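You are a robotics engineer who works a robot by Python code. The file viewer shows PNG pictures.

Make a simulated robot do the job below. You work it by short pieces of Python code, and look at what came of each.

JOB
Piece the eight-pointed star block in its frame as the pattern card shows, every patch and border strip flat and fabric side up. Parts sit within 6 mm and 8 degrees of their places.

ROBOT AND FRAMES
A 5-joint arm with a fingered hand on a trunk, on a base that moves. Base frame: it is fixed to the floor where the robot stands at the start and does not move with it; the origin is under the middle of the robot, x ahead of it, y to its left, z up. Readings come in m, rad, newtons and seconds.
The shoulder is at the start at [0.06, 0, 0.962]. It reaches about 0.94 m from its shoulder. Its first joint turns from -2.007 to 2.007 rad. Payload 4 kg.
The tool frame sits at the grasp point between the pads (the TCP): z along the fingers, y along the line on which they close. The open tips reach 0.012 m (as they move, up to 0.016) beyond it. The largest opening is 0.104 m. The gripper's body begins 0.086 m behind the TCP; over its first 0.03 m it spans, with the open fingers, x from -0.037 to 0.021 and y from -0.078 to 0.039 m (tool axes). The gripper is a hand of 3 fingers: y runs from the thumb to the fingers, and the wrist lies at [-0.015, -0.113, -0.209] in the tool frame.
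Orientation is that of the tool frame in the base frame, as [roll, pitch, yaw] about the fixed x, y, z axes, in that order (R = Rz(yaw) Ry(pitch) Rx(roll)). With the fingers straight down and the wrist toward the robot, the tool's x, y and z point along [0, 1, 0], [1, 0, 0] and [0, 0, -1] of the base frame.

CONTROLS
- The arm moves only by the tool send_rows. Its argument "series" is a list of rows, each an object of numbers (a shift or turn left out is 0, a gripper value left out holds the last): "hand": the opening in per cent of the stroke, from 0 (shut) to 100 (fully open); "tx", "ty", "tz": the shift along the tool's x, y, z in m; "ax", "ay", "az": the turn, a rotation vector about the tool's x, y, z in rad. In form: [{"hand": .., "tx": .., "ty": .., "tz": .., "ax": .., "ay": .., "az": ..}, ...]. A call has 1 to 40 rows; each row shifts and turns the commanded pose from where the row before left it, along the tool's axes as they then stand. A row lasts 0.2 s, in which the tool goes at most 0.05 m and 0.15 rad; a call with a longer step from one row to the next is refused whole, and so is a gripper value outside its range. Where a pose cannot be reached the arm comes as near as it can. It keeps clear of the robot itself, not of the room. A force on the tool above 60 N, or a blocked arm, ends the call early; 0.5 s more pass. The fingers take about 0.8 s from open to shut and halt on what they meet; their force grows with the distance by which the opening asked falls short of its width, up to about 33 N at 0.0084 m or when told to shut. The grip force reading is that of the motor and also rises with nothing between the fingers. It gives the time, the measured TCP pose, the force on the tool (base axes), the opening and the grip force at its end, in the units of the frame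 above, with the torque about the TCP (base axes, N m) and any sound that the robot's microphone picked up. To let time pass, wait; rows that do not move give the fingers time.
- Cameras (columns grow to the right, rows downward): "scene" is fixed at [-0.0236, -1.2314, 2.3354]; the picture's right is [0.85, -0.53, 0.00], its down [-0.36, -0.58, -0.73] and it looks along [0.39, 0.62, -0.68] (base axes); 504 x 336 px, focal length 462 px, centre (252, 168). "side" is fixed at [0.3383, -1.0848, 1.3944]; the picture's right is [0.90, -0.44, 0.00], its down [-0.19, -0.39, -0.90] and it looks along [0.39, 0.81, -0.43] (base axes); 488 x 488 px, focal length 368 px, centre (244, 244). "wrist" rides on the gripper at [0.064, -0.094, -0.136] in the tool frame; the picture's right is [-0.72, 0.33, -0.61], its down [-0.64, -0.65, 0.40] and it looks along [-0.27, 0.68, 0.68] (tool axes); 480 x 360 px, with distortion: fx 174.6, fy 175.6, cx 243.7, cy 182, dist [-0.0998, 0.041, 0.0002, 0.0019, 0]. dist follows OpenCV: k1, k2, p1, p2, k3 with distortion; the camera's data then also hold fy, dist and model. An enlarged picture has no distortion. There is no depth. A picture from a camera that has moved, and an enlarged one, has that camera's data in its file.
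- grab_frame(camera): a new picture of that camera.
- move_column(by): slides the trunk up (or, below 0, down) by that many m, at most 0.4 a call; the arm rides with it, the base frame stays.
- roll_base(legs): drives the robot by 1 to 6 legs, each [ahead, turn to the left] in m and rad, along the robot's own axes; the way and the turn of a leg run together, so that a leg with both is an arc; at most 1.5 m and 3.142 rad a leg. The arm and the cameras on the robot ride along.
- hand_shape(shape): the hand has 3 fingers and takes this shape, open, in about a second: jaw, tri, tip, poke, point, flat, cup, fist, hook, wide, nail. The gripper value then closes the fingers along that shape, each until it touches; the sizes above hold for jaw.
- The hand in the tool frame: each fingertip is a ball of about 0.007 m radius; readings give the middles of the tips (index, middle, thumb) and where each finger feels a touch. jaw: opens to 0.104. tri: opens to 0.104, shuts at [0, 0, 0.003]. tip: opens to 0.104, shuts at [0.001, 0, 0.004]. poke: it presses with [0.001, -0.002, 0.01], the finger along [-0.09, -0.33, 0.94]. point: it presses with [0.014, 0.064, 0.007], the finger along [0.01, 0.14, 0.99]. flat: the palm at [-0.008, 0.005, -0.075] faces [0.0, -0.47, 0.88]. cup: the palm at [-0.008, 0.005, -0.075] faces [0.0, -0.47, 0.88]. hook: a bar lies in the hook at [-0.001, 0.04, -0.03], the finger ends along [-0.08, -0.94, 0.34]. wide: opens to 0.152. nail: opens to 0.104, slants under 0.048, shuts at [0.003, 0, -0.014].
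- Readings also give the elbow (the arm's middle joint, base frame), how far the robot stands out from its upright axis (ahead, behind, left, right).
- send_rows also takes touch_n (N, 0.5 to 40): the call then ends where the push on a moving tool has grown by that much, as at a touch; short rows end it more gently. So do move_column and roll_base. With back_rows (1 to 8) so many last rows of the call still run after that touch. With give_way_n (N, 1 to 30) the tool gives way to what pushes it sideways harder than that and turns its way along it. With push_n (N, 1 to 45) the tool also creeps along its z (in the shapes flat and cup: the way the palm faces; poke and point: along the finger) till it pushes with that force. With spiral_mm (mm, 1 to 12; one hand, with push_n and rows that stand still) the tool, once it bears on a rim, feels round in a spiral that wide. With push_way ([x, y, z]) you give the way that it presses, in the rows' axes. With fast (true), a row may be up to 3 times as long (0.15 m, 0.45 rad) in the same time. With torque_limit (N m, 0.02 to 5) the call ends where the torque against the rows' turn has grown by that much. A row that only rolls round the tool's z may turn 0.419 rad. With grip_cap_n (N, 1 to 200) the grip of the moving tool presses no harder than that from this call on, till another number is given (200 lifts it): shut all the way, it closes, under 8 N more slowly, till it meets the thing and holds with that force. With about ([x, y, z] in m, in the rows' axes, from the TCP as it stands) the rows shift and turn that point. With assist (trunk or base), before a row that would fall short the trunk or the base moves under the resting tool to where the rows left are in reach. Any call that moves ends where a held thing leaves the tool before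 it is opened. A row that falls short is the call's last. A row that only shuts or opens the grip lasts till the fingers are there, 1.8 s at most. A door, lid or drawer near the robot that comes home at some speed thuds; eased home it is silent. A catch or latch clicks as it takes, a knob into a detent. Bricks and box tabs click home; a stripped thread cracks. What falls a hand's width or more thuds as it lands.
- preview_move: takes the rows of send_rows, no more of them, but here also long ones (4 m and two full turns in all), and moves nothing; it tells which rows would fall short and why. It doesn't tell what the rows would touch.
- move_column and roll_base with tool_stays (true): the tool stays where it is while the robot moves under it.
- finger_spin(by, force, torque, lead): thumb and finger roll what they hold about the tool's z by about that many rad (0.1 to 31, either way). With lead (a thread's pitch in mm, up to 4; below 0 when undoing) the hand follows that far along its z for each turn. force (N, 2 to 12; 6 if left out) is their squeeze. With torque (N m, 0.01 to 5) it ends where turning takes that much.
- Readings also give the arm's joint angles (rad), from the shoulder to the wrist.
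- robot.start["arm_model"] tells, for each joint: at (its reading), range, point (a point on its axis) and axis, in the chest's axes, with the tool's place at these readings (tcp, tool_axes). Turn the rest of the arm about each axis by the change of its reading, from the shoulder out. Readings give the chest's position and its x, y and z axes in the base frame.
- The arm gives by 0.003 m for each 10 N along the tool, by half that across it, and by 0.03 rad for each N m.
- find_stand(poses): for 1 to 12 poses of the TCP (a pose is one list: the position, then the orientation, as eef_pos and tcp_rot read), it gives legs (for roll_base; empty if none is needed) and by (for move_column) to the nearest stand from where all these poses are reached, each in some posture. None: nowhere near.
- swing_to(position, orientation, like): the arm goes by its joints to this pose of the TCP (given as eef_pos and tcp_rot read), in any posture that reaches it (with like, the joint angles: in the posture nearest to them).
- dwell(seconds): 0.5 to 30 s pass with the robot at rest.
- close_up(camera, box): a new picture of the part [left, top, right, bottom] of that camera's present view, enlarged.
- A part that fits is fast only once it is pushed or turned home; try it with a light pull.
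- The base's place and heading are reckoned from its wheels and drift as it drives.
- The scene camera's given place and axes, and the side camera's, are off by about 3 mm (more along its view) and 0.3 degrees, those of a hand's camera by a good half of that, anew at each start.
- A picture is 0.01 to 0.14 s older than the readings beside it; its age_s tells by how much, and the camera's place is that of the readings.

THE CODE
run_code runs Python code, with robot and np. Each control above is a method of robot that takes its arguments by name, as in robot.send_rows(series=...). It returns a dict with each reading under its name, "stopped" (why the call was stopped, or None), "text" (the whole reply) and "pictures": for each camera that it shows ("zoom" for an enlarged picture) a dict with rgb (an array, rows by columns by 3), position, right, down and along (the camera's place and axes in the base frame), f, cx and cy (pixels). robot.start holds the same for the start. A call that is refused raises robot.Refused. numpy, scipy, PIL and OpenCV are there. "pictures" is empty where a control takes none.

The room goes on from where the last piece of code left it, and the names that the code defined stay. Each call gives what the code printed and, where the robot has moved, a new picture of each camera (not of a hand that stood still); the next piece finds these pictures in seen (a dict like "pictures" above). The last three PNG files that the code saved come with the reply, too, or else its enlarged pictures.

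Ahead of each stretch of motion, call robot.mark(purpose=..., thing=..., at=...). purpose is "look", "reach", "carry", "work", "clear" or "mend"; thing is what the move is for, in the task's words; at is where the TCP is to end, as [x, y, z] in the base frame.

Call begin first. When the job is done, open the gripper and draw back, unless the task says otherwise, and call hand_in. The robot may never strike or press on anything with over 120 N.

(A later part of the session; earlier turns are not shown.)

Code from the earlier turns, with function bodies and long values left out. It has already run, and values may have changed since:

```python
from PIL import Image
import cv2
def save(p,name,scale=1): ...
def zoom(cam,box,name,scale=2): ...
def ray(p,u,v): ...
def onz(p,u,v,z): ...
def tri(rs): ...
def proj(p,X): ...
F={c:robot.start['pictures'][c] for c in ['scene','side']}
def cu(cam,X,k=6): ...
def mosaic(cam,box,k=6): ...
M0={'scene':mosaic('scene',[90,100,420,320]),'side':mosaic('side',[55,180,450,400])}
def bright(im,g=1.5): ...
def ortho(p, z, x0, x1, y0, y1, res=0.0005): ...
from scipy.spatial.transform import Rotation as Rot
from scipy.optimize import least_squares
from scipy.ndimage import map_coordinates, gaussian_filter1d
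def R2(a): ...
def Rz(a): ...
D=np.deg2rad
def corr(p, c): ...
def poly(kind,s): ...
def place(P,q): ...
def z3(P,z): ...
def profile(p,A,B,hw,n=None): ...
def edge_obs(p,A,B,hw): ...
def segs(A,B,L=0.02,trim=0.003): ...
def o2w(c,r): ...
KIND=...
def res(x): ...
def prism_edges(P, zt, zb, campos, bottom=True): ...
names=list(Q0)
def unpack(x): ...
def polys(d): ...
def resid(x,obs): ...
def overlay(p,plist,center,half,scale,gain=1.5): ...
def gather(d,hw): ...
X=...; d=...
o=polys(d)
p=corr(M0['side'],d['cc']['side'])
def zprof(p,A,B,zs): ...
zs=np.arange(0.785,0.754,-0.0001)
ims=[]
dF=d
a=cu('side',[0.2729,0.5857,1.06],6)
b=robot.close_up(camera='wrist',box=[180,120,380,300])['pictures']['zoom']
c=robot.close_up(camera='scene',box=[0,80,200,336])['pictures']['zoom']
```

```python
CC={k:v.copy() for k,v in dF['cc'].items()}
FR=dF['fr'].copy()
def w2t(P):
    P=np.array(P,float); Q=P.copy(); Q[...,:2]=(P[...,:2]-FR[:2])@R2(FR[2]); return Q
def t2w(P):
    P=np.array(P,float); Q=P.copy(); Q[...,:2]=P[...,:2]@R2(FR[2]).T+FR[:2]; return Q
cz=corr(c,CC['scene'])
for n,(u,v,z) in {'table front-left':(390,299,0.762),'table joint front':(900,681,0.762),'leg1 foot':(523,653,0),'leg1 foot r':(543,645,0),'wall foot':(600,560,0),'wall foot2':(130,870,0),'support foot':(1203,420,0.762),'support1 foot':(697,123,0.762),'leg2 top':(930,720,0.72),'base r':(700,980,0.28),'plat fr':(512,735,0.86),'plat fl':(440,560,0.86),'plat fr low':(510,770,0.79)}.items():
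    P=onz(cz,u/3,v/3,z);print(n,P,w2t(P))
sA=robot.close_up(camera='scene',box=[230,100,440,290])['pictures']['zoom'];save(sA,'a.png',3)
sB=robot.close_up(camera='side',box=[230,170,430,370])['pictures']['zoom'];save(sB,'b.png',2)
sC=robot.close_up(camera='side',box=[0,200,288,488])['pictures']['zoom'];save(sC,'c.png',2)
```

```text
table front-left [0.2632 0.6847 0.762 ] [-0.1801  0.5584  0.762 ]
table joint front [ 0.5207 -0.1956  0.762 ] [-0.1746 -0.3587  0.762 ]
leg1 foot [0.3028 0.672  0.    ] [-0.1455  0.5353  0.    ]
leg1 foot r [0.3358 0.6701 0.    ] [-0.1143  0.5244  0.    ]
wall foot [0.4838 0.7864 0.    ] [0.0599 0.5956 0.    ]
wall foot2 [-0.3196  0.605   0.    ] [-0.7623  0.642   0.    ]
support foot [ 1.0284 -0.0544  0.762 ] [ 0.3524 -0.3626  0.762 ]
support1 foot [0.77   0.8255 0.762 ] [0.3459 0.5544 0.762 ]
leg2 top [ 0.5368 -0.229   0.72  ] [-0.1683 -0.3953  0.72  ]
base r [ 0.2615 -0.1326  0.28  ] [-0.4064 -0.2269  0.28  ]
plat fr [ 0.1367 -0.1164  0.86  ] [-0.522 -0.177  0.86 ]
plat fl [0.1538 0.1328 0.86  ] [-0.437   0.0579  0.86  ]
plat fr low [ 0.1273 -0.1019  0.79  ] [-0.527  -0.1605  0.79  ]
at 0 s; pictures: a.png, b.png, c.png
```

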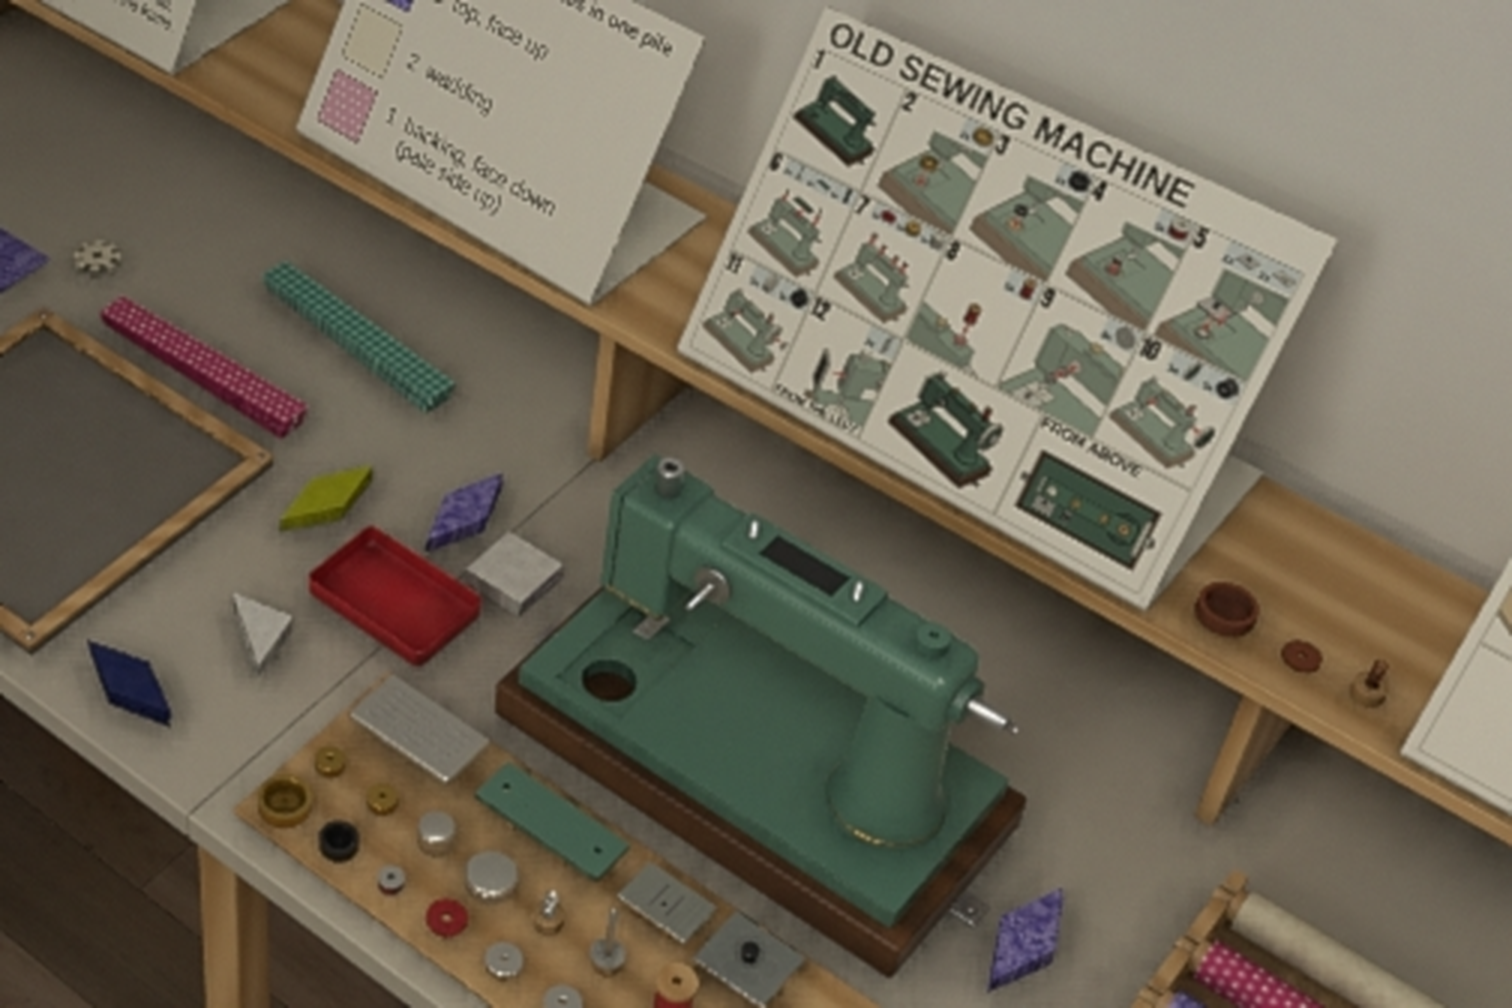

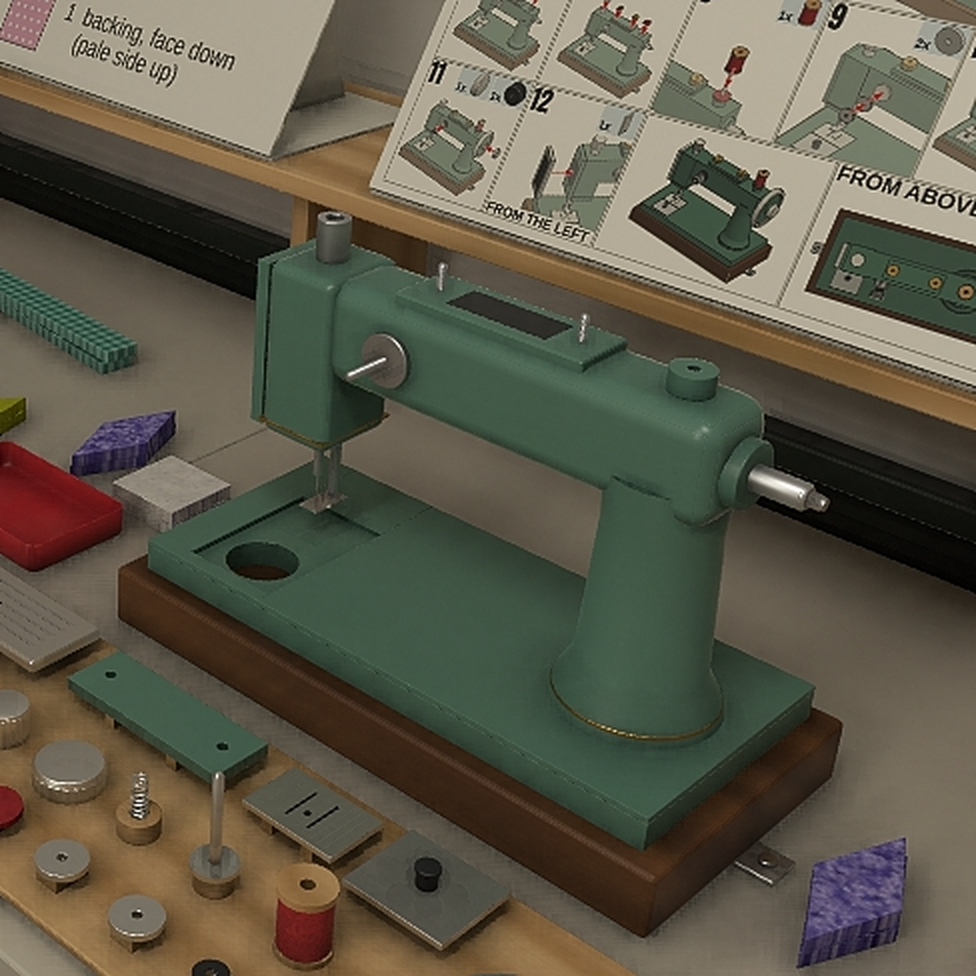

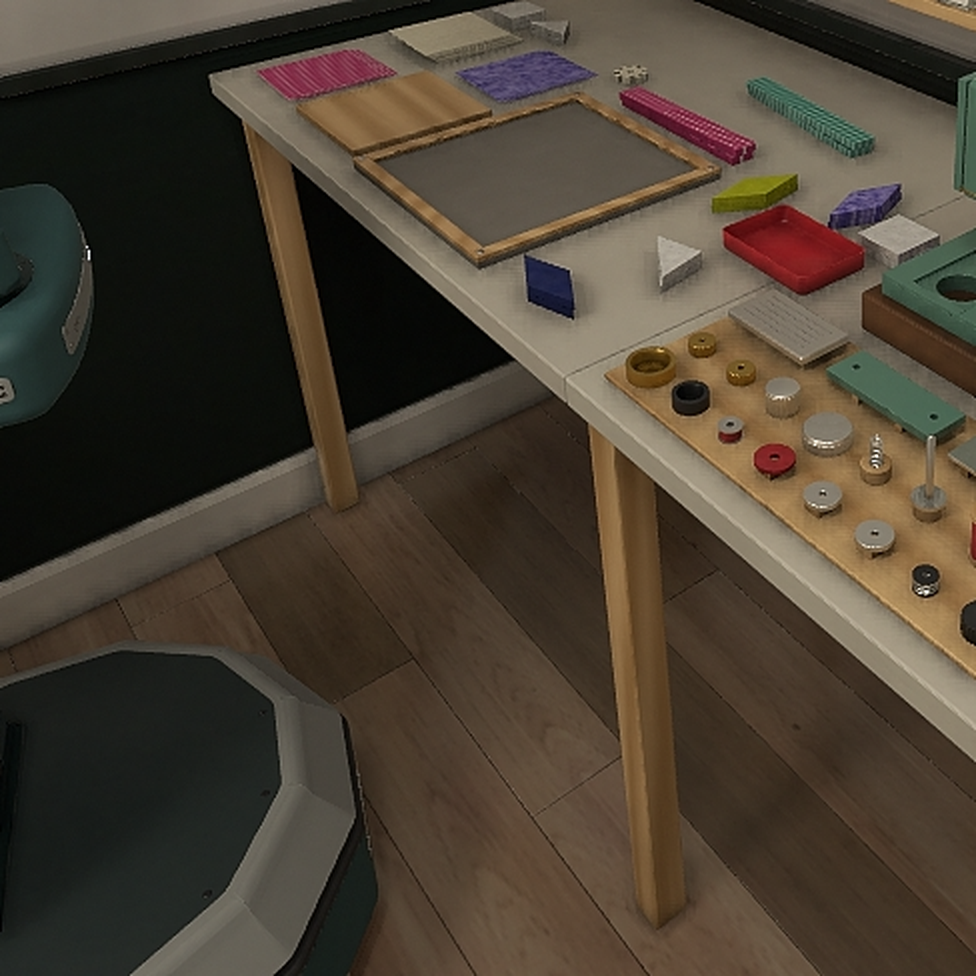

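```python
a_=corr(sA,CC['scene']);b_=corr(sB,CC['side']);c_=corr(sC,CC['side'])
for n,(s,t) in {'card2 corner':((592,302),(273,157)),'card3 corner':((678,350),(370,188)),'mach top knob':((670,467),(334,215)),'head corner top':((613,490),(259,260)),'head corner low':((604,583),(252,417)),'pin front':((688,609),(348,376)),'axle end':((1016,729),(828,503)),'wood fl':((497,688),(119,572)),'wood fr':((893,950),(655,880)),'wood br':((1025,800),(842,724)),'knob2':((934,635),(694,367)),'rod':((613,910),(218,775))}.items():
    P,e=tri([ray(a_,s[0]/3,s[1]/3),ray(b_,t[0]/2,t[1]/2)]);print(n,w2t(P),round(e[0],4))
for n,(u,v,z) in {'leg2 foot':(658,930,0),'leg2 foot l':(636,912,0),'leg2 foot r':(688,907,0),'leg1':(338,513,0),'wall':(120,600,0),'wall2':(540,404,0),'table fl':(209,75,0.762),'joint':(566,377,0.762)}.items():
    print(n,w2t(onz(c_,u/2,v/2,z)))
AM=robot.start['arm_model']
JI=[0,1,3,5,6]
AX=np.array(AM['axis'])[JI];PT=np.array(AM['point'])[JI];AT=np.array(AM['at'])[JI];RNG=np.array(AM['range'])[JI]
AX/=np.linalg.norm(AX,axis=1)[:,None]
def ortho3(R): u,s,vt=np.linalg.svd(R);return u@vt
T0R=ortho3(np.array(AM['tool_axes']).T);T0P=np.array(AM['tcp'])
def fk(q,pts=False):
    R=np.eye(3);t=np.zeros(3);P=[]
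    for a,p,dq in zip(AX,PT,np.array(q)-AT):
        P.append(R@p+t)
        Ri=Rot.from_rotvec(a*dq).as_matrix(); t=R@(p-Ri@p)+t; R=R@Ri
    return (R@T0P+t,R@T0R,np.array(P)) if pts else (R@T0P+t,R@T0R)
for q in ([0,0,0,0,0],[0,0.362,1.419,0.715,0]):
    print(*fk(q,True),sep='\n')
print('roll axis in tool',T0R.T@AX[4],'point',T0R.T@(PT[4]-T0P),'wrist',T0R.T@(PT[3]-T0P))
print('robot in table frame',w2t([0,0,0]))
for k in names: print(k,w2t([*dF['q'][k][:2],0])[:2],np.rad2deg(dF['q'][k][2]-FR[2]))
```

```text
card2 corner [ 0.3088 -0.365   0.9831] 0.0001
card3 corner [ 0.3074 -0.4534  0.9843] 0.0001
mach top knob [ 0.153  -0.5508  1.0318] 0.0002
head corner top [ 0.131  -0.5167  1.    ] 0.0007
head corner low [ 0.1277 -0.5206  0.9003] 0.0011
pin front [ 0.0926 -0.6177  0.974 ] 0.0
axle end [ 0.1565 -0.8546  0.9734] 0.0007
wood fl [ 0.0594 -0.4767  0.7984] 0.0001
wood fr [ 0.0639 -0.8474  0.7964] 0.0019
wood br [ 0.2446 -0.8504  0.8002] 0.0005
knob2 [ 0.1543 -0.7796  1.0179] 0.0
rod [-0.0699 -0.6853  0.8339] 0.0001
leg2 foot [-0.1462 -0.3755  0.    ]
leg2 foot l [-0.1531 -0.3418  0.    ]
leg2 foot r [-0.1054 -0.3764  0.    ]
leg1 [-0.1446  0.5275  0.    ]
wall [-0.4598  0.5595  0.    ]
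wall2 [0.2448 0.5642 0.    ]
table fl [-0.1794  0.5563  0.762 ]
joint [-0.1779 -0.3616  0.762 ]
[0.0953 0.0147 0.9294]
[[ 0.0002 -0.7987  0.6017]
 [ 1.      0.     -0.0003]
 [ 0.0003  0.6017  0.7987]]
[[ 0.06   -0.0002 -0.0999]
 [ 0.06   -0.0002  0.0001]
 [ 0.0974 -0.0003  0.3394]
 [ 0.06   -0.0003  0.6941]
 [ 0.06   -0.0004  0.764 ]]
[0.6832 0.0148 0.0576]
[[ 0.      1.     -0.0001]
 [ 1.     -0.      0.0001]
 [ 0.0001 -0.0001 -1.    ]]
[[ 0.06   -0.0002 -0.0999]
 [ 0.06   -0.0002  0.0001]
 [ 0.2151 -0.0003  0.3042]
 [ 0.5698 -0.0003  0.2668]
 [ 0.6118 -0.0003  0.2109]]
roll axis in tool [0.     0.6018 0.7986] point [-0.0151 -0.0714 -0.1533] wrist [-0.0151 -0.1134 -0.2092]
robot in table frame [-0.6214 -0.0275  0.    ]
teal [ 0.325  -0.0955] 84.31076779677949
pink [ 0.1966 -0.0169] 91.81896153726528
green [ 0.1441 -0.2183] -8.821140962971576
purA [ 0.2129 -0.3195] 1.1310654813741263
sqA [ 0.1853 -0.3964] 0.35645104598550253
triA [-0.0069 -0.2791] -31.214087672059737
navy [-0.1202 -0.2364] 85.597521565758
purB [ 0.1534 -0.9092] 1.3917617083396763
sqB [0.2412 0.4703] 2.673022548473251
triB [0.2439 0.3732] 6.948799572761962
at 0 s; pictures: none, as the robot has not moved
```

```python
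from scipy.optimize import brentq
A_T=T0R.T@AX[4]; W_T=T0R.T@(PT[3]-T0P)
G={'st':robot.start,'TO':np.array([*w2t([0,0,0])[:2],-FR[2],0.0]),'hand':100.,'log':[]}
def upd(r):
    G['st']=r; G['log'].append({k:v for k,v in r.items() if k not in('pictures','text')}); return r
def o2t(p,TO=None):
    TO=G['TO'] if TO is None else TO
    return np.array(p)@Rz(TO[2]).T+np.array([TO[0],TO[1],TO[3]])
def cur(st=None,TO=None):
    st=st or G['st'];TO=G['TO'] if TO is None else TO
    return o2t(st['eef_pos'],TO),Rz(TO[2])@Rot.from_euler('xyz',st['tcp_rot']).as_matrix()
def chest(st=None):
    st=st or G['st']
    return o2t(st['chest position']),Rz(G['TO'][2])@ortho3(np.array(st['chest axes']).T)
def shoulder():
    p,R=chest();return p+R@PT[1]
def base_pose():
    p,R=chest();return np.array([p[0],p[1],np.arctan2(R[1,0],R[0,0])])
def Rtool(g,phi,al=0):
    y=np.array([np.cos(g),np.sin(g),0]);z=np.array([0,0,-1.]);R=np.column_stack([np.cross(y,z),y,z])
    return R@Rot.from_rotvec([0,phi,0]).as_matrix()@Rot.from_rotvec([al,0,0]).as_matrix()
def plane_err(p,R,S):
    w=(p+R@W_T-S)[:2];a=(R@A_T)[:2];return (w[0]*a[1]-w[1]*a[0])/np.linalg.norm(w)
def solve_phi(c,g,ct=np.zeros(3),al=0,S=None):
    S=shoulder() if S is None else S
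    def f(ph):
        R=Rtool(g,ph,al);return plane_err(c-R@ct,R,S)
    ph=brentq(f,-1.35,1.35);R=Rtool(g,ph,al);return c-R@ct,R,ph
def solve_yaw(c,R0,ct=np.zeros(3),S=None,flip=False):
    # same tilt as R0, yaw as the arm needs it there
    S=shoulder() if S is None else S
    a=R0@A_T;r=np.arctan2(*(c-S)[1::-1]);y0=r-np.arctan2(a[1],a[0])+(np.pi if flip else 0)
    def f(y):
        R=Rz(y)@R0;return plane_err(c-R@ct,R,S)
    y=brentq(f,y0-0.6,y0+0.6);R=Rz(y)@R0;return c-R@ct,R
def ik(p,R,ch=None,q0=None):
    cp,cR=ch or chest();pc=cR.T@(p-cp);Rc=cR.T@R
    w=pc+Rc@W_T-PT[1];az=np.arctan2(w[1],w[0]);rho=np.hypot(*w[:2]);dd=np.hypot(rho,w[2])
    l1=np.linalg.norm(PT[2]-PT[1]);l2=np.linalg.norm(PT[3]-PT[2]);o1=np.arctan2(0.0374,0.3393);o2=np.arctan2(0.0374,0.3547)
    ce=np.clip((dd*dd-l1*l1-l2*l2)/(2*l1*l2),-1,1);e=np.arccos(ce)
    t1=np.arctan2(rho,w[2])-np.arctan2(l2*np.sin(e),l1+l2*np.cos(e))
    q2=t1-o1;q3=e+o1+o2
    a=Rz(-az)@Rc@A_T;q4=(np.arctan2(a[0],a[2])-q2-q3+np.pi)%(2*np.pi)-np.pi
    q=np.array([-az,q2,q3,q4,0]);_,Rq=fk(q);q[4]=Rot.from_matrix(Rq.T@Rc).as_rotvec()@A_T
    pp,RR=fk(q);err=(np.linalg.norm(pp-pc),Rot.from_matrix(RR.T@Rc).magnitude())
    return q,err,dd,bool(np.all(q>=RNG[:,0])&np.all(q<=RNG[:,1]))
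def gam(R): return np.arctan2(R[1,1],R[0,1])
def phi_of(R): return np.arctan2(R[2,0],-R[2,2])
def to_rows(poses,hands=None,start=None):
    p,R=start or cur();rows=[]
    for i,(p1,R1) in enumerate(poses):
        t=R.T@(p1-p);a=Rot.from_matrix(R.T@R1).as_rotvec()
        row=dict(zip(('tx','ty','tz','ax','ay','az'),map(float,[*t,*a])))
        if hands is not None and hands[i] is not None: row['hand']=float(np.clip(hands[i],0,100))
        rows.append(row);p,R=p1,R1
    return rows
def ease(n,k=3):
    v=np.minimum(np.minimum(np.arange(1,n+1),np.arange(n,0,-1)),k).astype(float);return np.cumsum(v)/v.sum()
def bez(P,t):
    P=[np.array(x,float) for x in P]
    while len(P)>1: P=[a+(b-a)*t for a,b in zip(P[:-1],P[1:])]
    return P[0]
def flow(ctrl,R1,step=0.035,astep=0.11,start=None,flip=False,k=3):
    # bezier from the present TCP through the control points; the tilt blends to that of R1, the yaw follows the arm
    p0,R0=start or cur();P=[p0]+list(ctrl);S=shoulder()
    g0=-R0[2];g1=-R1[2];ax=np.cross(g1,g0);an=np.arcsin(min(1,np.linalg.norm(ax))) if g0@g1>0 else np.pi-np.arcsin(min(1,np.linalg.norm(ax)))
    ax=ax/max(np.linalg.norm(ax),1e-12)
    ts=np.linspace(0,1,81);ps=[bez(P,t) for t in ts];L=np.r_[0,np.cumsum(np.linalg.norm(np.diff(ps,axis=0),axis=1))]
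    fr=L/max(L[-1],1e-9) if L[-1]>1e-4 else ts
    def at(f):
        t=np.interp(f,fr,ts);return solve_yaw(bez(P,t),R0@Rot.from_rotvec(ax*an*f).as_matrix(),S=S,flip=flip)
    for n in range(1,41):
        poses=[at(f) for f in ease(n,k)];rows=to_rows(poses,start=(p0,R0))
        if max(np.linalg.norm([r['tx'],r['ty'],r['tz']]) for r in rows)<=step and max(np.linalg.norm([r['ax'],r['ay'],r['az']]) for r in rows)<=astep: break
    return poses
def check(poses):
    qs=[ik(*x) for x in poses]
    bad=[i for i,x in enumerate(qs) if not x[3] or x[1][0]>0.002 or x[1][1]>0.01]
    print('n',len(poses),'bad',bad,'q_end',qs[-1][0],'wrist dist',round(min(x[2] for x in qs),3),round(max(x[2] for x in qs),3));return not bad
def show():
    st=G['st'];p,R=cur()
    print('t',st['t'],'stop',st['stopped'],'p',p,'gam %.2f phi %.2f al %.2f'%(np.rad2deg(gam(R)),np.rad2deg(phi_of(R)),np.rad2deg(np.arcsin(-R[2,1]))),'F',st['force'],'gap',st['finger_gap'],'grip',st['gripper_force'])
    print('   tips',st['fingertips'],'chest z',st['chest position'][2],{k:v for k,v in st.items() if 'touch' in k or 'sound' in k or 'feel' in k})
def t2o(p):
    TO=G['TO'];return Rz(-TO[2])@(np.array(p)-np.array([TO[0],TO[1],TO[3]]))
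def mark(purpose,thing,p): robot.mark(purpose=purpose,thing=thing,at=[float(x) for x in t2o(p)])
PQ={k:np.array([*w2t([*dF['q'][k][:2],0])[:2],dF['q'][k][2]-FR[2]]) for k in names}
print(cur(),shoulder(),np.rad2deg(base_pose()[2]),ik(*cur()),plane_err(*cur(),shoulder()))
p1,R1,ph=solve_phi(np.array([*PQ['pink'][:2],0.83]),PQ['pink'][2]-np.pi/2);print(p1,np.rad2deg(ph))
poses=flow([[-0.05,0.25,1.0],[0.06,0.05,0.93],p1],R1);check(poses)
print(robot.preview_move(series=to_rows(poses))['text'])
for x in poses: print(x[0])
```

```text
(array([-0.198 ,  0.4606,  1.0195]), array([[-0.7954,  0.6061, -0.0012],
       [ 0.6061,  0.7954,  0.0001],
       [ 0.001 , -0.0006, -1.    ]])) [-0.5634 -0.0444  0.9621] -15.957500783107637 (array([-1.1983,  0.362 ,  1.4187,  0.7155,  0.0007]), (np.float64(0.0002916164258214421), 0.0008540412389264156), np.float64(0.5753779467193916), True) 0.000694530762974068
[ 0.1966 -0.0169  0.83  ] -0.6250941577749553
n 21 bad [] q_end [-0.2958  0.9674  0.9474  0.5808 -0.0181] wrist dist 0.526 0.652
every row is in reach
fingertips at the last pose, as now bent (base frame): [[0.837, 0.26, 0.827], [0.843, 0.244, 0.827], [0.728, 0.218, 0.828]]
[-0.1914  0.4511  1.0186]
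[-0.1782  0.4322  1.0166]
[-0.1586  0.4037  1.013 ]
[-0.1393  0.3751  1.0087]
[-0.1201  0.3466  1.0038]
[-0.1009  0.3182  0.9982]
[-0.0818  0.2898  0.9919]
[-0.0627  0.2617  0.9849]
[-0.0436  0.2338  0.9771]
[-0.0242  0.2062  0.9685]
[-0.0047  0.1791  0.9591]
[0.0152 0.1525 0.9488]
[0.0355 0.1266 0.9376]
[0.0562 0.1016 0.9255]
[0.0776 0.0775 0.9123]
[0.0997 0.0548 0.898 ]
[0.1225 0.0336 0.8827]
[0.1463 0.0144 0.8662]
[ 0.1709 -0.0026  0.8486]
[ 0.1879 -0.0124  0.8363]
[ 0.1966 -0.0169  0.83  ]
at 0 s; pictures: scene, wrist, side
```

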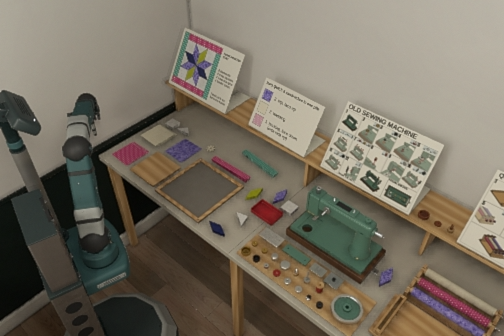

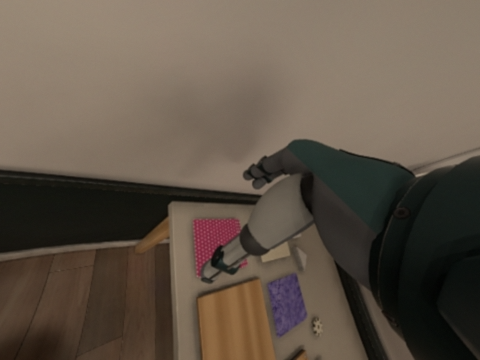

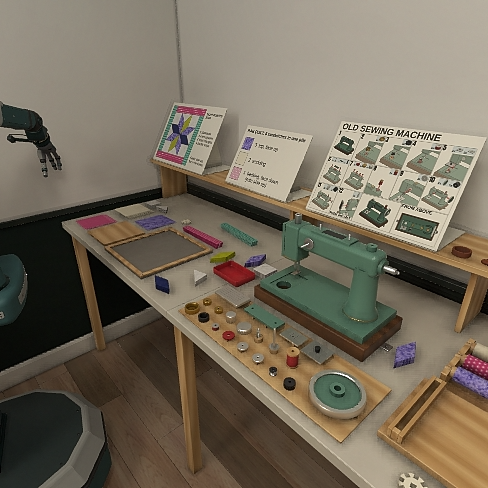

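```python
VIEWS=[]
def wzoom(box): return robot.close_up(camera='wrist',box=[float(x) for x in box])['pictures']['zoom']
START_W=[wzoom([170,190,290,280]),wzoom([240,230,360,320]),wzoom([200,270,320,360])]
START_F={c:cu(c,[0.2729,0.5857,1.03],6) for c in F}
p1,R1,ph=solve_phi(np.array([*PQ['pink'][:2],0.812]),PQ['pink'][2]-np.pi/2)
mark('reach','pink border strip',p1)
upd(robot.hand_shape(shape='tip'));show()
poses=flow([[-0.05,0.25,1.0],[0.16,-0.01,0.90],p1],R1);check(poses)
n=len(poses);hands=[max(42,100-58*(i+1)/(n-5)) for i in range(n)]
upd(robot.send_rows(series=to_rows(poses,hands)));show();print(G['st']['text']);print(p1)
```

```text
t 0.9 stop None p [-0.198   0.4606  1.0195] gam 52.69 phi 0.06 al 0.03 F [-0.2, 0.8, -0.1] gap 0.103 grip 0.1
   tips [[0.0012, 0.0572, 0.003], [-0.0088, -0.0032, -0.0422], [-0.0002, -0.0594, 0.0011]] chest z 0.962 {}
n 22 bad [] q_end [-0.2958  0.9873  0.9624  0.546  -0.0181] wrist dist 0.535 0.65
t 5.8 stop None p [ 0.1963 -0.0161  0.8125] gam 1.99 phi -0.69 al 0.09 F [-0.2, 1.0, 0.4] gap 0.043 grip 0.1
   tips [[-0.0002, 0.0291, 0.0041], [-0.0092, -0.0035, -0.0473], [-0.0008, -0.0294, 0.0032]] chest z 0.9621 {}
t: 5.8
eef_pos: [0.783, 0.2358, 0.8125]
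tcp_rot: [-3.14, 0.012, 1.884]
force: [-0.2, 1.0, 0.4]
wrist_torque: [-0.01, 0.0, -0.03]
finger_gap: 0.043
gripper_force: 0.1
shape: tip
fingertips: [[-0.0002, 0.0291, 0.0041], [-0.0092, -0.0035, -0.0473], [-0.0008, -0.0294, 0.0032]]
joint angles: [-0.297, 0.99, 0.0, 0.955, 0.0, 0.553, -0.019]
elbow: [0.3474, 0.0895, 1.1173]
joints allow a turn about the tool's z of: [0.0, 0.0]
trunk travel left (down, up): [-0.475, 0.515]
robot x, y, heading: [-0.0026, 0.0029, 0.004]
stands out: [0.833, 0.286, 0.326, 0.326]
chest position: [0.0004, -0.0002, 0.9621]
chest axes: [[1.0, 0.0, 0.0001], [0.0, 1.0, -0.0001], [-0.0001, 0.0001, 1.0]]
[ 0.1966 -0.0169  0.812 ]
at 6 s; pictures: scene, wrist, side, 101_zoom.png, 102_zoom.png, 103_zoom.png
```

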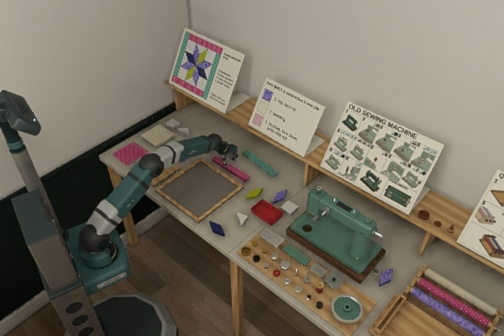

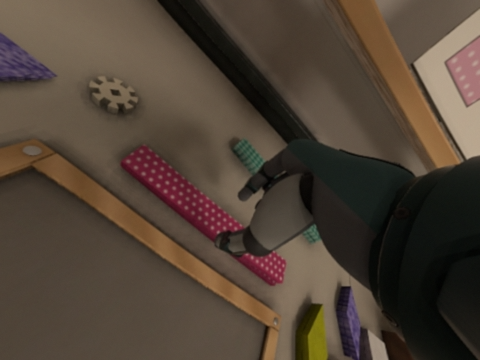

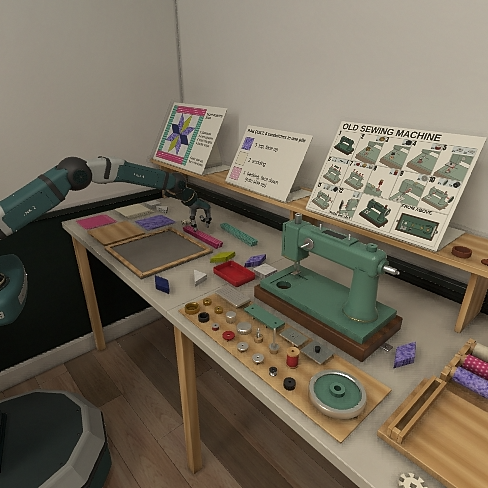

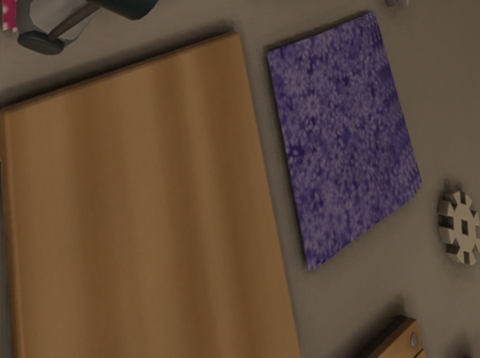

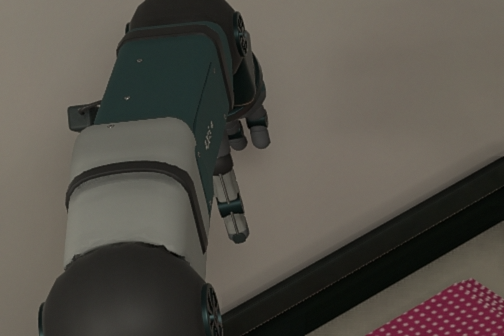

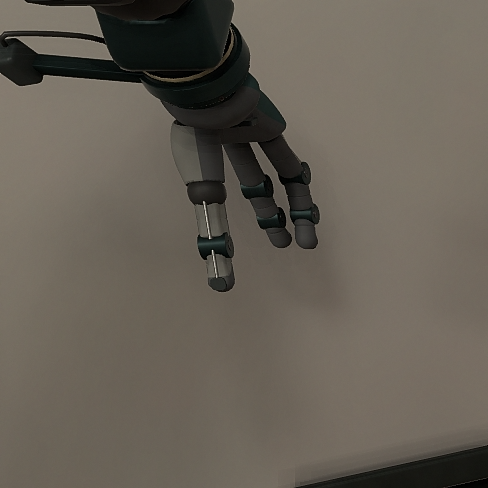

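```python
def fixT(p,cam):
    q=corr(p,CC[cam]);q['position']=w2t(q['position'])
    for k in('right','down','along'): q[k]=Rz(-FR[2])@q[k]
    q['cam']=cam;return q
FT={c:fixT(F[c],c) for c in F}
def fcu(cam,X,k=6):
    p=FT[cam];u,v=proj(p,X)[0];H,W=p['rgb'].shape[:2];w=W/k;h=H/k
    l=min(max(u-w/2,0),W-w);t=min(max(v-h/2,0),H-h)
    return fixT(robot.close_up(camera=cam,box=[l,t,l+w,t+h])['pictures']['zoom'],cam)
def merge(tiles,f=None):
    f=f or np.median([z['f'] for z in tiles])
    ext=np.array([[(-z['cx'])*f/z['f'],(-z['cy'])*f/z['f'],(z['rgb'].shape[1]-z['cx'])*f/z['f'],(z['rgb'].shape[0]-z['cy'])*f/z['f']] for z in tiles])
    cx=-np.floor(ext[:,0].min());cy=-np.floor(ext[:,1].min());OW=int(ext[:,2].max()+cx);OH=int(ext[:,3].max()+cy)
    img=np.zeros((OH,OW,3),np.float32);wt=np.zeros((OH,OW),np.float32)
    for z in tiles:
        H,W=z['rgb'].shape[:2];s=f/z['f'];Mx=np.array([[s,0,(0.5-z['cx'])*s+cx-0.5],[0,s,(0.5-z['cy'])*s+cy-0.5]])
        m=np.minimum(np.minimum(np.arange(H),np.arange(H)[::-1])[:,None],np.minimum(np.arange(W),np.arange(W)[::-1])[None,:]).astype(np.float32);m=np.clip(m-1,0.01,30)*(z['rgb'].max(2)>0)
        mm=cv2.warpAffine(m.astype(np.float32),Mx,(OW,OH),flags=cv2.INTER_LINEAR)
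        img+=cv2.warpAffine(z['rgb'].astype(np.float32),Mx,(OW,OH),flags=cv2.INTER_CUBIC,borderMode=cv2.BORDER_REPLICATE)*mm[...,None];wt+=mm
    out=dict(tiles[0]);out.update(f=f,cx=cx,cy=cy,rgb=np.clip(img/np.maximum(wt,1e-6)[...,None],0,255).astype(np.uint8));return out
def wmos(box=(0,60,400,360),k=3):
    w=480/k;h=360/k;l0,t0,r0,b0=box
    nx=int(np.ceil((r0-l0-w*0.12)/(w*0.88)));ny=int(np.ceil((b0-t0-h*0.12)/(h*0.88)))
    T=[wzoom([l,t,l+w,t+h]) for t in np.linspace(t0,b0-h,ny) for l in np.linspace(l0,r0-w,nx)]
    m=merge(T,174.6*k);m['st']={k:v for k,v in G['st'].items() if k not in('pictures','text')};m['cam']='wrist';m['TO']=G['TO'].copy();return m
WC=np.zeros(6)
def wristT(m,TO=None,wc=None):
    TO=G['TO'] if TO is None else TO;wc=WC if wc is None else wc
    Rt=Rot.from_euler('xyz',m['st']['tcp_rot']).as_matrix()
    q=corr(m,np.r_[Rt@wc[:3],Rt@wc[3:]]);q['position']=o2t(q['position'],TO)
    for k in('right','down','along'): q[k]=Rz(TO[2])@q[k]
    return q
def tipsT():
    p,R=cur();return np.array(G['st']['fingertips'])@R.T+p
def circ(im,p,X,r,l,t,sc,col=(0,255,255)):
    uv=(proj(p,X)[0]-[l,t])*sc-0.5;rr=r*p['f']/((X-p['position'])@p['along'])*sc
    cv2.circle(im,tuple(np.round(uv*16).astype(int)),int(rr*16),col,1,cv2.LINE_AA,4)
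def tipview(p,sc=5,half=(80,70),gain=2):
    T=tipsT();c=(T[0]+T[2])/2;u,v=proj(p,c)[0];l=int(u-half[0]);t=int(v-half[1])
    im=overlay(p,[],c,half,sc,gain)
    circ(im,p,T[0],0.007,l,t,sc);circ(im,p,T[2],0.008,l,t,sc);return im
fs={c:fcu(c,cur()[0]) for c in F}
Image.fromarray(np.hstack([tipview(fs[c]) for c in F])).save('a.png')
SZ={'strip':[0.2336,0.0287],'dia':[0.1073,0.0444],'sq':[0.0586],'tri':[0.0819]}
ZT=0.7623;TH=0.009;ZR=0.7745;ZF=0.7697
m=wmos();VIEWS.append(m);w=wristT(m);print(m['rgb'].shape)
def draw(p,plist,gain=1.5,col=(255,255,0),im=None):
    im=bright(p['rgb'],gain) if im is None else im
    for P in plist:
        if ((P-p['position'])@p['along']).min()<0.02: continue
        uv=proj(p,P)-0.5;cv2.polylines(im,[np.round(np.clip(uv,-2e4,2e4)*16).astype(np.int32)],True,col,1,cv2.LINE_AA,4)
    return im
def ppoly(k,q): return place(poly(k,SZ[k]),q)
FRP=[z3(poly('sq',[0.2997]),ZR),z3(poly('sq',[0.268]),ZR)]
im=draw(w,FRP+[z3(ppoly(KIND[k],PQ[k]),ZT+2*TH) for k in ('pink','teal','green','purA','sqA')])
T=tipsT();circ(im,w,T[0],0.007,0,0,1);circ(im,w,T[2],0.008,0,0,1)
Image.fromarray(im).save('b.png')
```

```text
(954, 1269, 3)
at 6 s; pictures: a.png, b.png
```

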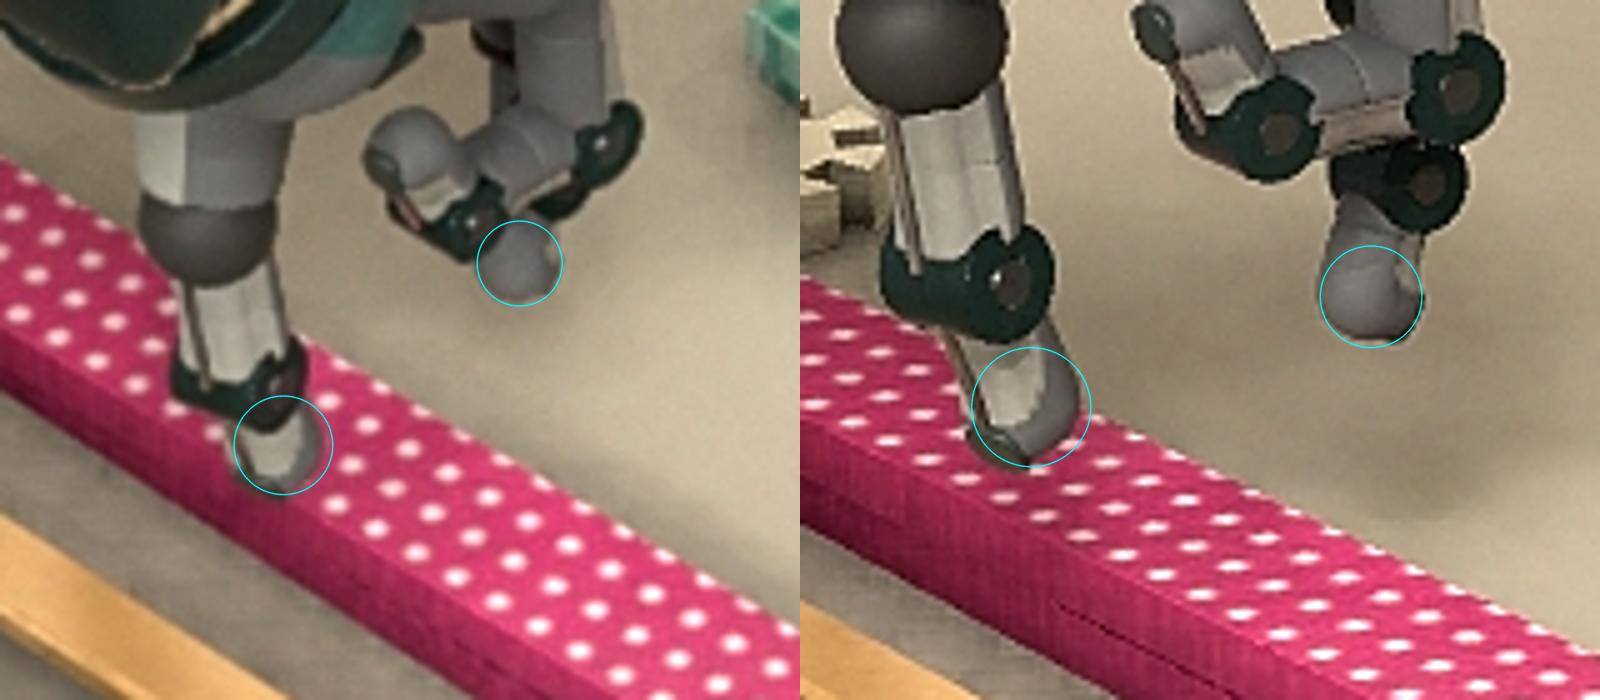

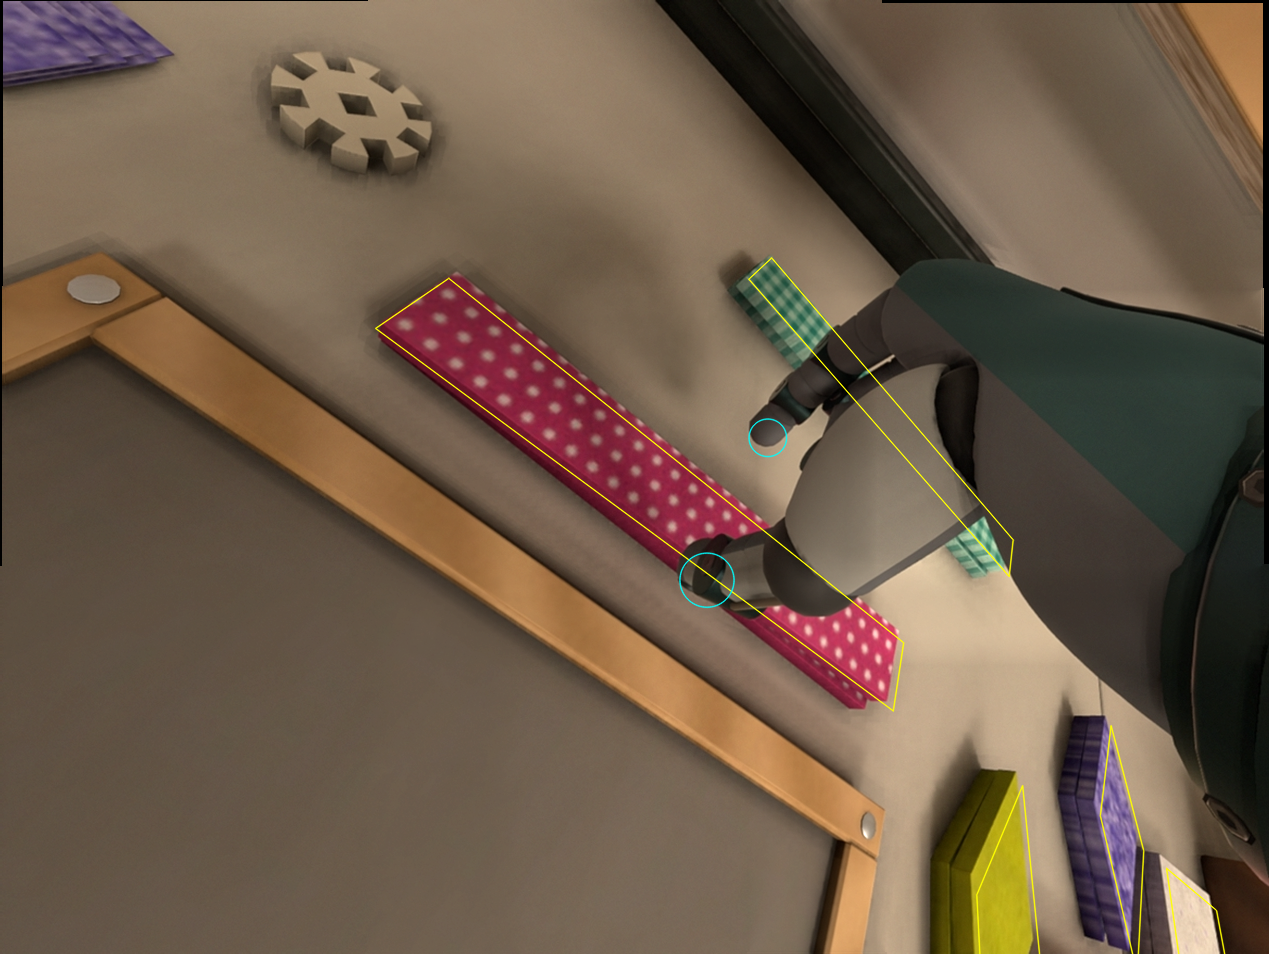

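```python
# screw positions from the fixed cameras
MT={c:fixT(M0[c],c) for c in M0}
def blob(p,X,r):
    # centre of the grey screw head on wood
    u,v=proj(p,X)[0];R=int(2.2*r*p['f']/((X-p['position'])@p['along']))+4
    l,t=int(u-R),int(v-R);im=p['rgb'][t:t+2*R,l:l+2*R].astype(float)
    if im.shape[:2]!=(2*R,2*R): return None
    s=(im[...,0]-im[...,2])/(im.sum(2)+1);yy,xx=np.mgrid[:2*R,:2*R]
    msk=(s<0.11).astype(np.uint8);n,lab=cv2.connectedComponents(msk)
    best=None
    for i in range(1,n):
        mm=lab==i
        if mm[0].any() or mm[-1].any() or mm[:,0].any() or mm[:,-1].any() or mm.sum()<12: continue
        if best is None or mm.sum()>best.sum(): best=mm
    return None if best is None else np.array([xx[best].mean()+0.5+l,yy[best].mean()+0.5+t])
for sx,sy in((1,1),(1,-1),(-1,-1),(-1,1)):
    X=np.array([sx*0.142,sy*0.142,ZR+0.0007]);b=[blob(MT[c],X,0.004) for c in MT]
    if all(x is not None for x in b): print(sx,sy,*tri([ray(MT[c],*x) for c,x in zip(MT,b)]))
pk=ppoly('strip',PQ['pink']);print(pk)
cor=[([0.142,0.142,ZR+0.0005],(94,289)),([0.142,-0.142,ZR+0.0005],(868,825)),([*pk[0],ZT+2*TH],(376,329)),([*pk[3],ZT+2*TH],(458,272)),([*pk[2],ZT+2*TH],(897,633)),([*pk[1],ZT+2*TH],(887,699)),
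 ([*ppoly('dia',PQ['green'])[0],ZT+2*TH],(1015,772)),([*ppoly('dia',PQ['purA'])[0],ZT+2*TH],(1106,716)),([*ppoly('dia',PQ['green'])[1],ZT+2*TH],(970,871))]
def rs(x):
    w=wristT(m,wc=x);return np.r_[(proj(w,np.array([c[0] for c in cor]))-np.array([c[1] for c in cor])).ravel(),x[:3]/0.01,x[3:]/0.005]
s=least_squares(rs,np.zeros(6),x_scale=0.01);print(np.rad2deg(s.x[:3]),s.x[3:],s.fun)
```

```text
1 1 [0.1424 0.1428 0.7744] [9.552962120808396e-05, 9.552962120785892e-05]
1 -1 [ 0.1421 -0.1409  0.7747] [6.688770541688431e-05, 6.688770541691046e-05]
-1 -1 [-0.1414 -0.1414  0.7751] [2.1200226468599008e-05, 2.12002264685326e-05]
-1 1 [-0.1414  0.142   0.7751] [4.3113979474197453e-05, 4.3113979474272955e-05]
[[ 0.1785  0.0994]
 [ 0.1859 -0.134 ]
 [ 0.2146 -0.1331]
 [ 0.2072  0.1003]]
[0.3255 0.2042 0.0691] [-0.002  -0.0039 -0.0042] [-1.0698  3.6497 -0.8175  2.9168  6.994  -6.7479 -4.9022  2.0865  1.0588 -2.369   0.1842 -2.7982  0.3401 -1.0568 -0.8387 -1.0676 -1.6392  3.6396  0.568
  0.3564  0.1207 -0.4032 -0.7851 -0.8482]
at 6 s; pictures: none, as the robot has not moved
```

```python
def draw(p,plist,gain=1.5,col=(255,255,0),im=None,off=(0,0),sc=1):
    im=bright(p['rgb'],gain) if im is None else im
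    for P in plist:
        for i in range(len(P)):
            L=P[i]+(P[(i+1)%len(P)]-P[i])*np.linspace(0,1,30)[:,None]
            L=L[(L-p['position'])@p['along']>0.02]
            if len(L)<2: continue
            uv=(proj(p,L)-off)*sc-0.5;cv2.polylines(im,[np.round(np.clip(uv,-2e4,2e4)*16).astype(np.int32)],False,col,1,cv2.LINE_AA,4)
    return im
def crop(p,plist,uv,half=(60,60),sc=4,gain=1.5):
    l=int(uv[0]-half[0]);t=int(uv[1]-half[1])
    im=np.array(Image.fromarray(bright(p['rgb'],gain)).crop((l,t,l+2*half[0],t+2*half[1])).resize((2*half[0]*sc,2*half[1]*sc),Image.BICUBIC))
    return draw(p,plist,im=im,off=(l,t),sc=sc)
w=wristT(m,wc=s.x)
PL=FRP+[z3(ppoly(KIND[k],PQ[k]),ZT+2*TH) for k in ('pink','teal','green','purA','sqA')]
ims=[crop(w,PL,uv,(65,65),4) for uv in((110,295),(420,305),(760,290),(880,670),(860,825),(980,830))]
Image.fromarray(np.vstack([np.hstack(ims[:3]),np.hstack(ims[3:])])).save('a.png')
```

```text
at 6 s; pictures: a.png
```

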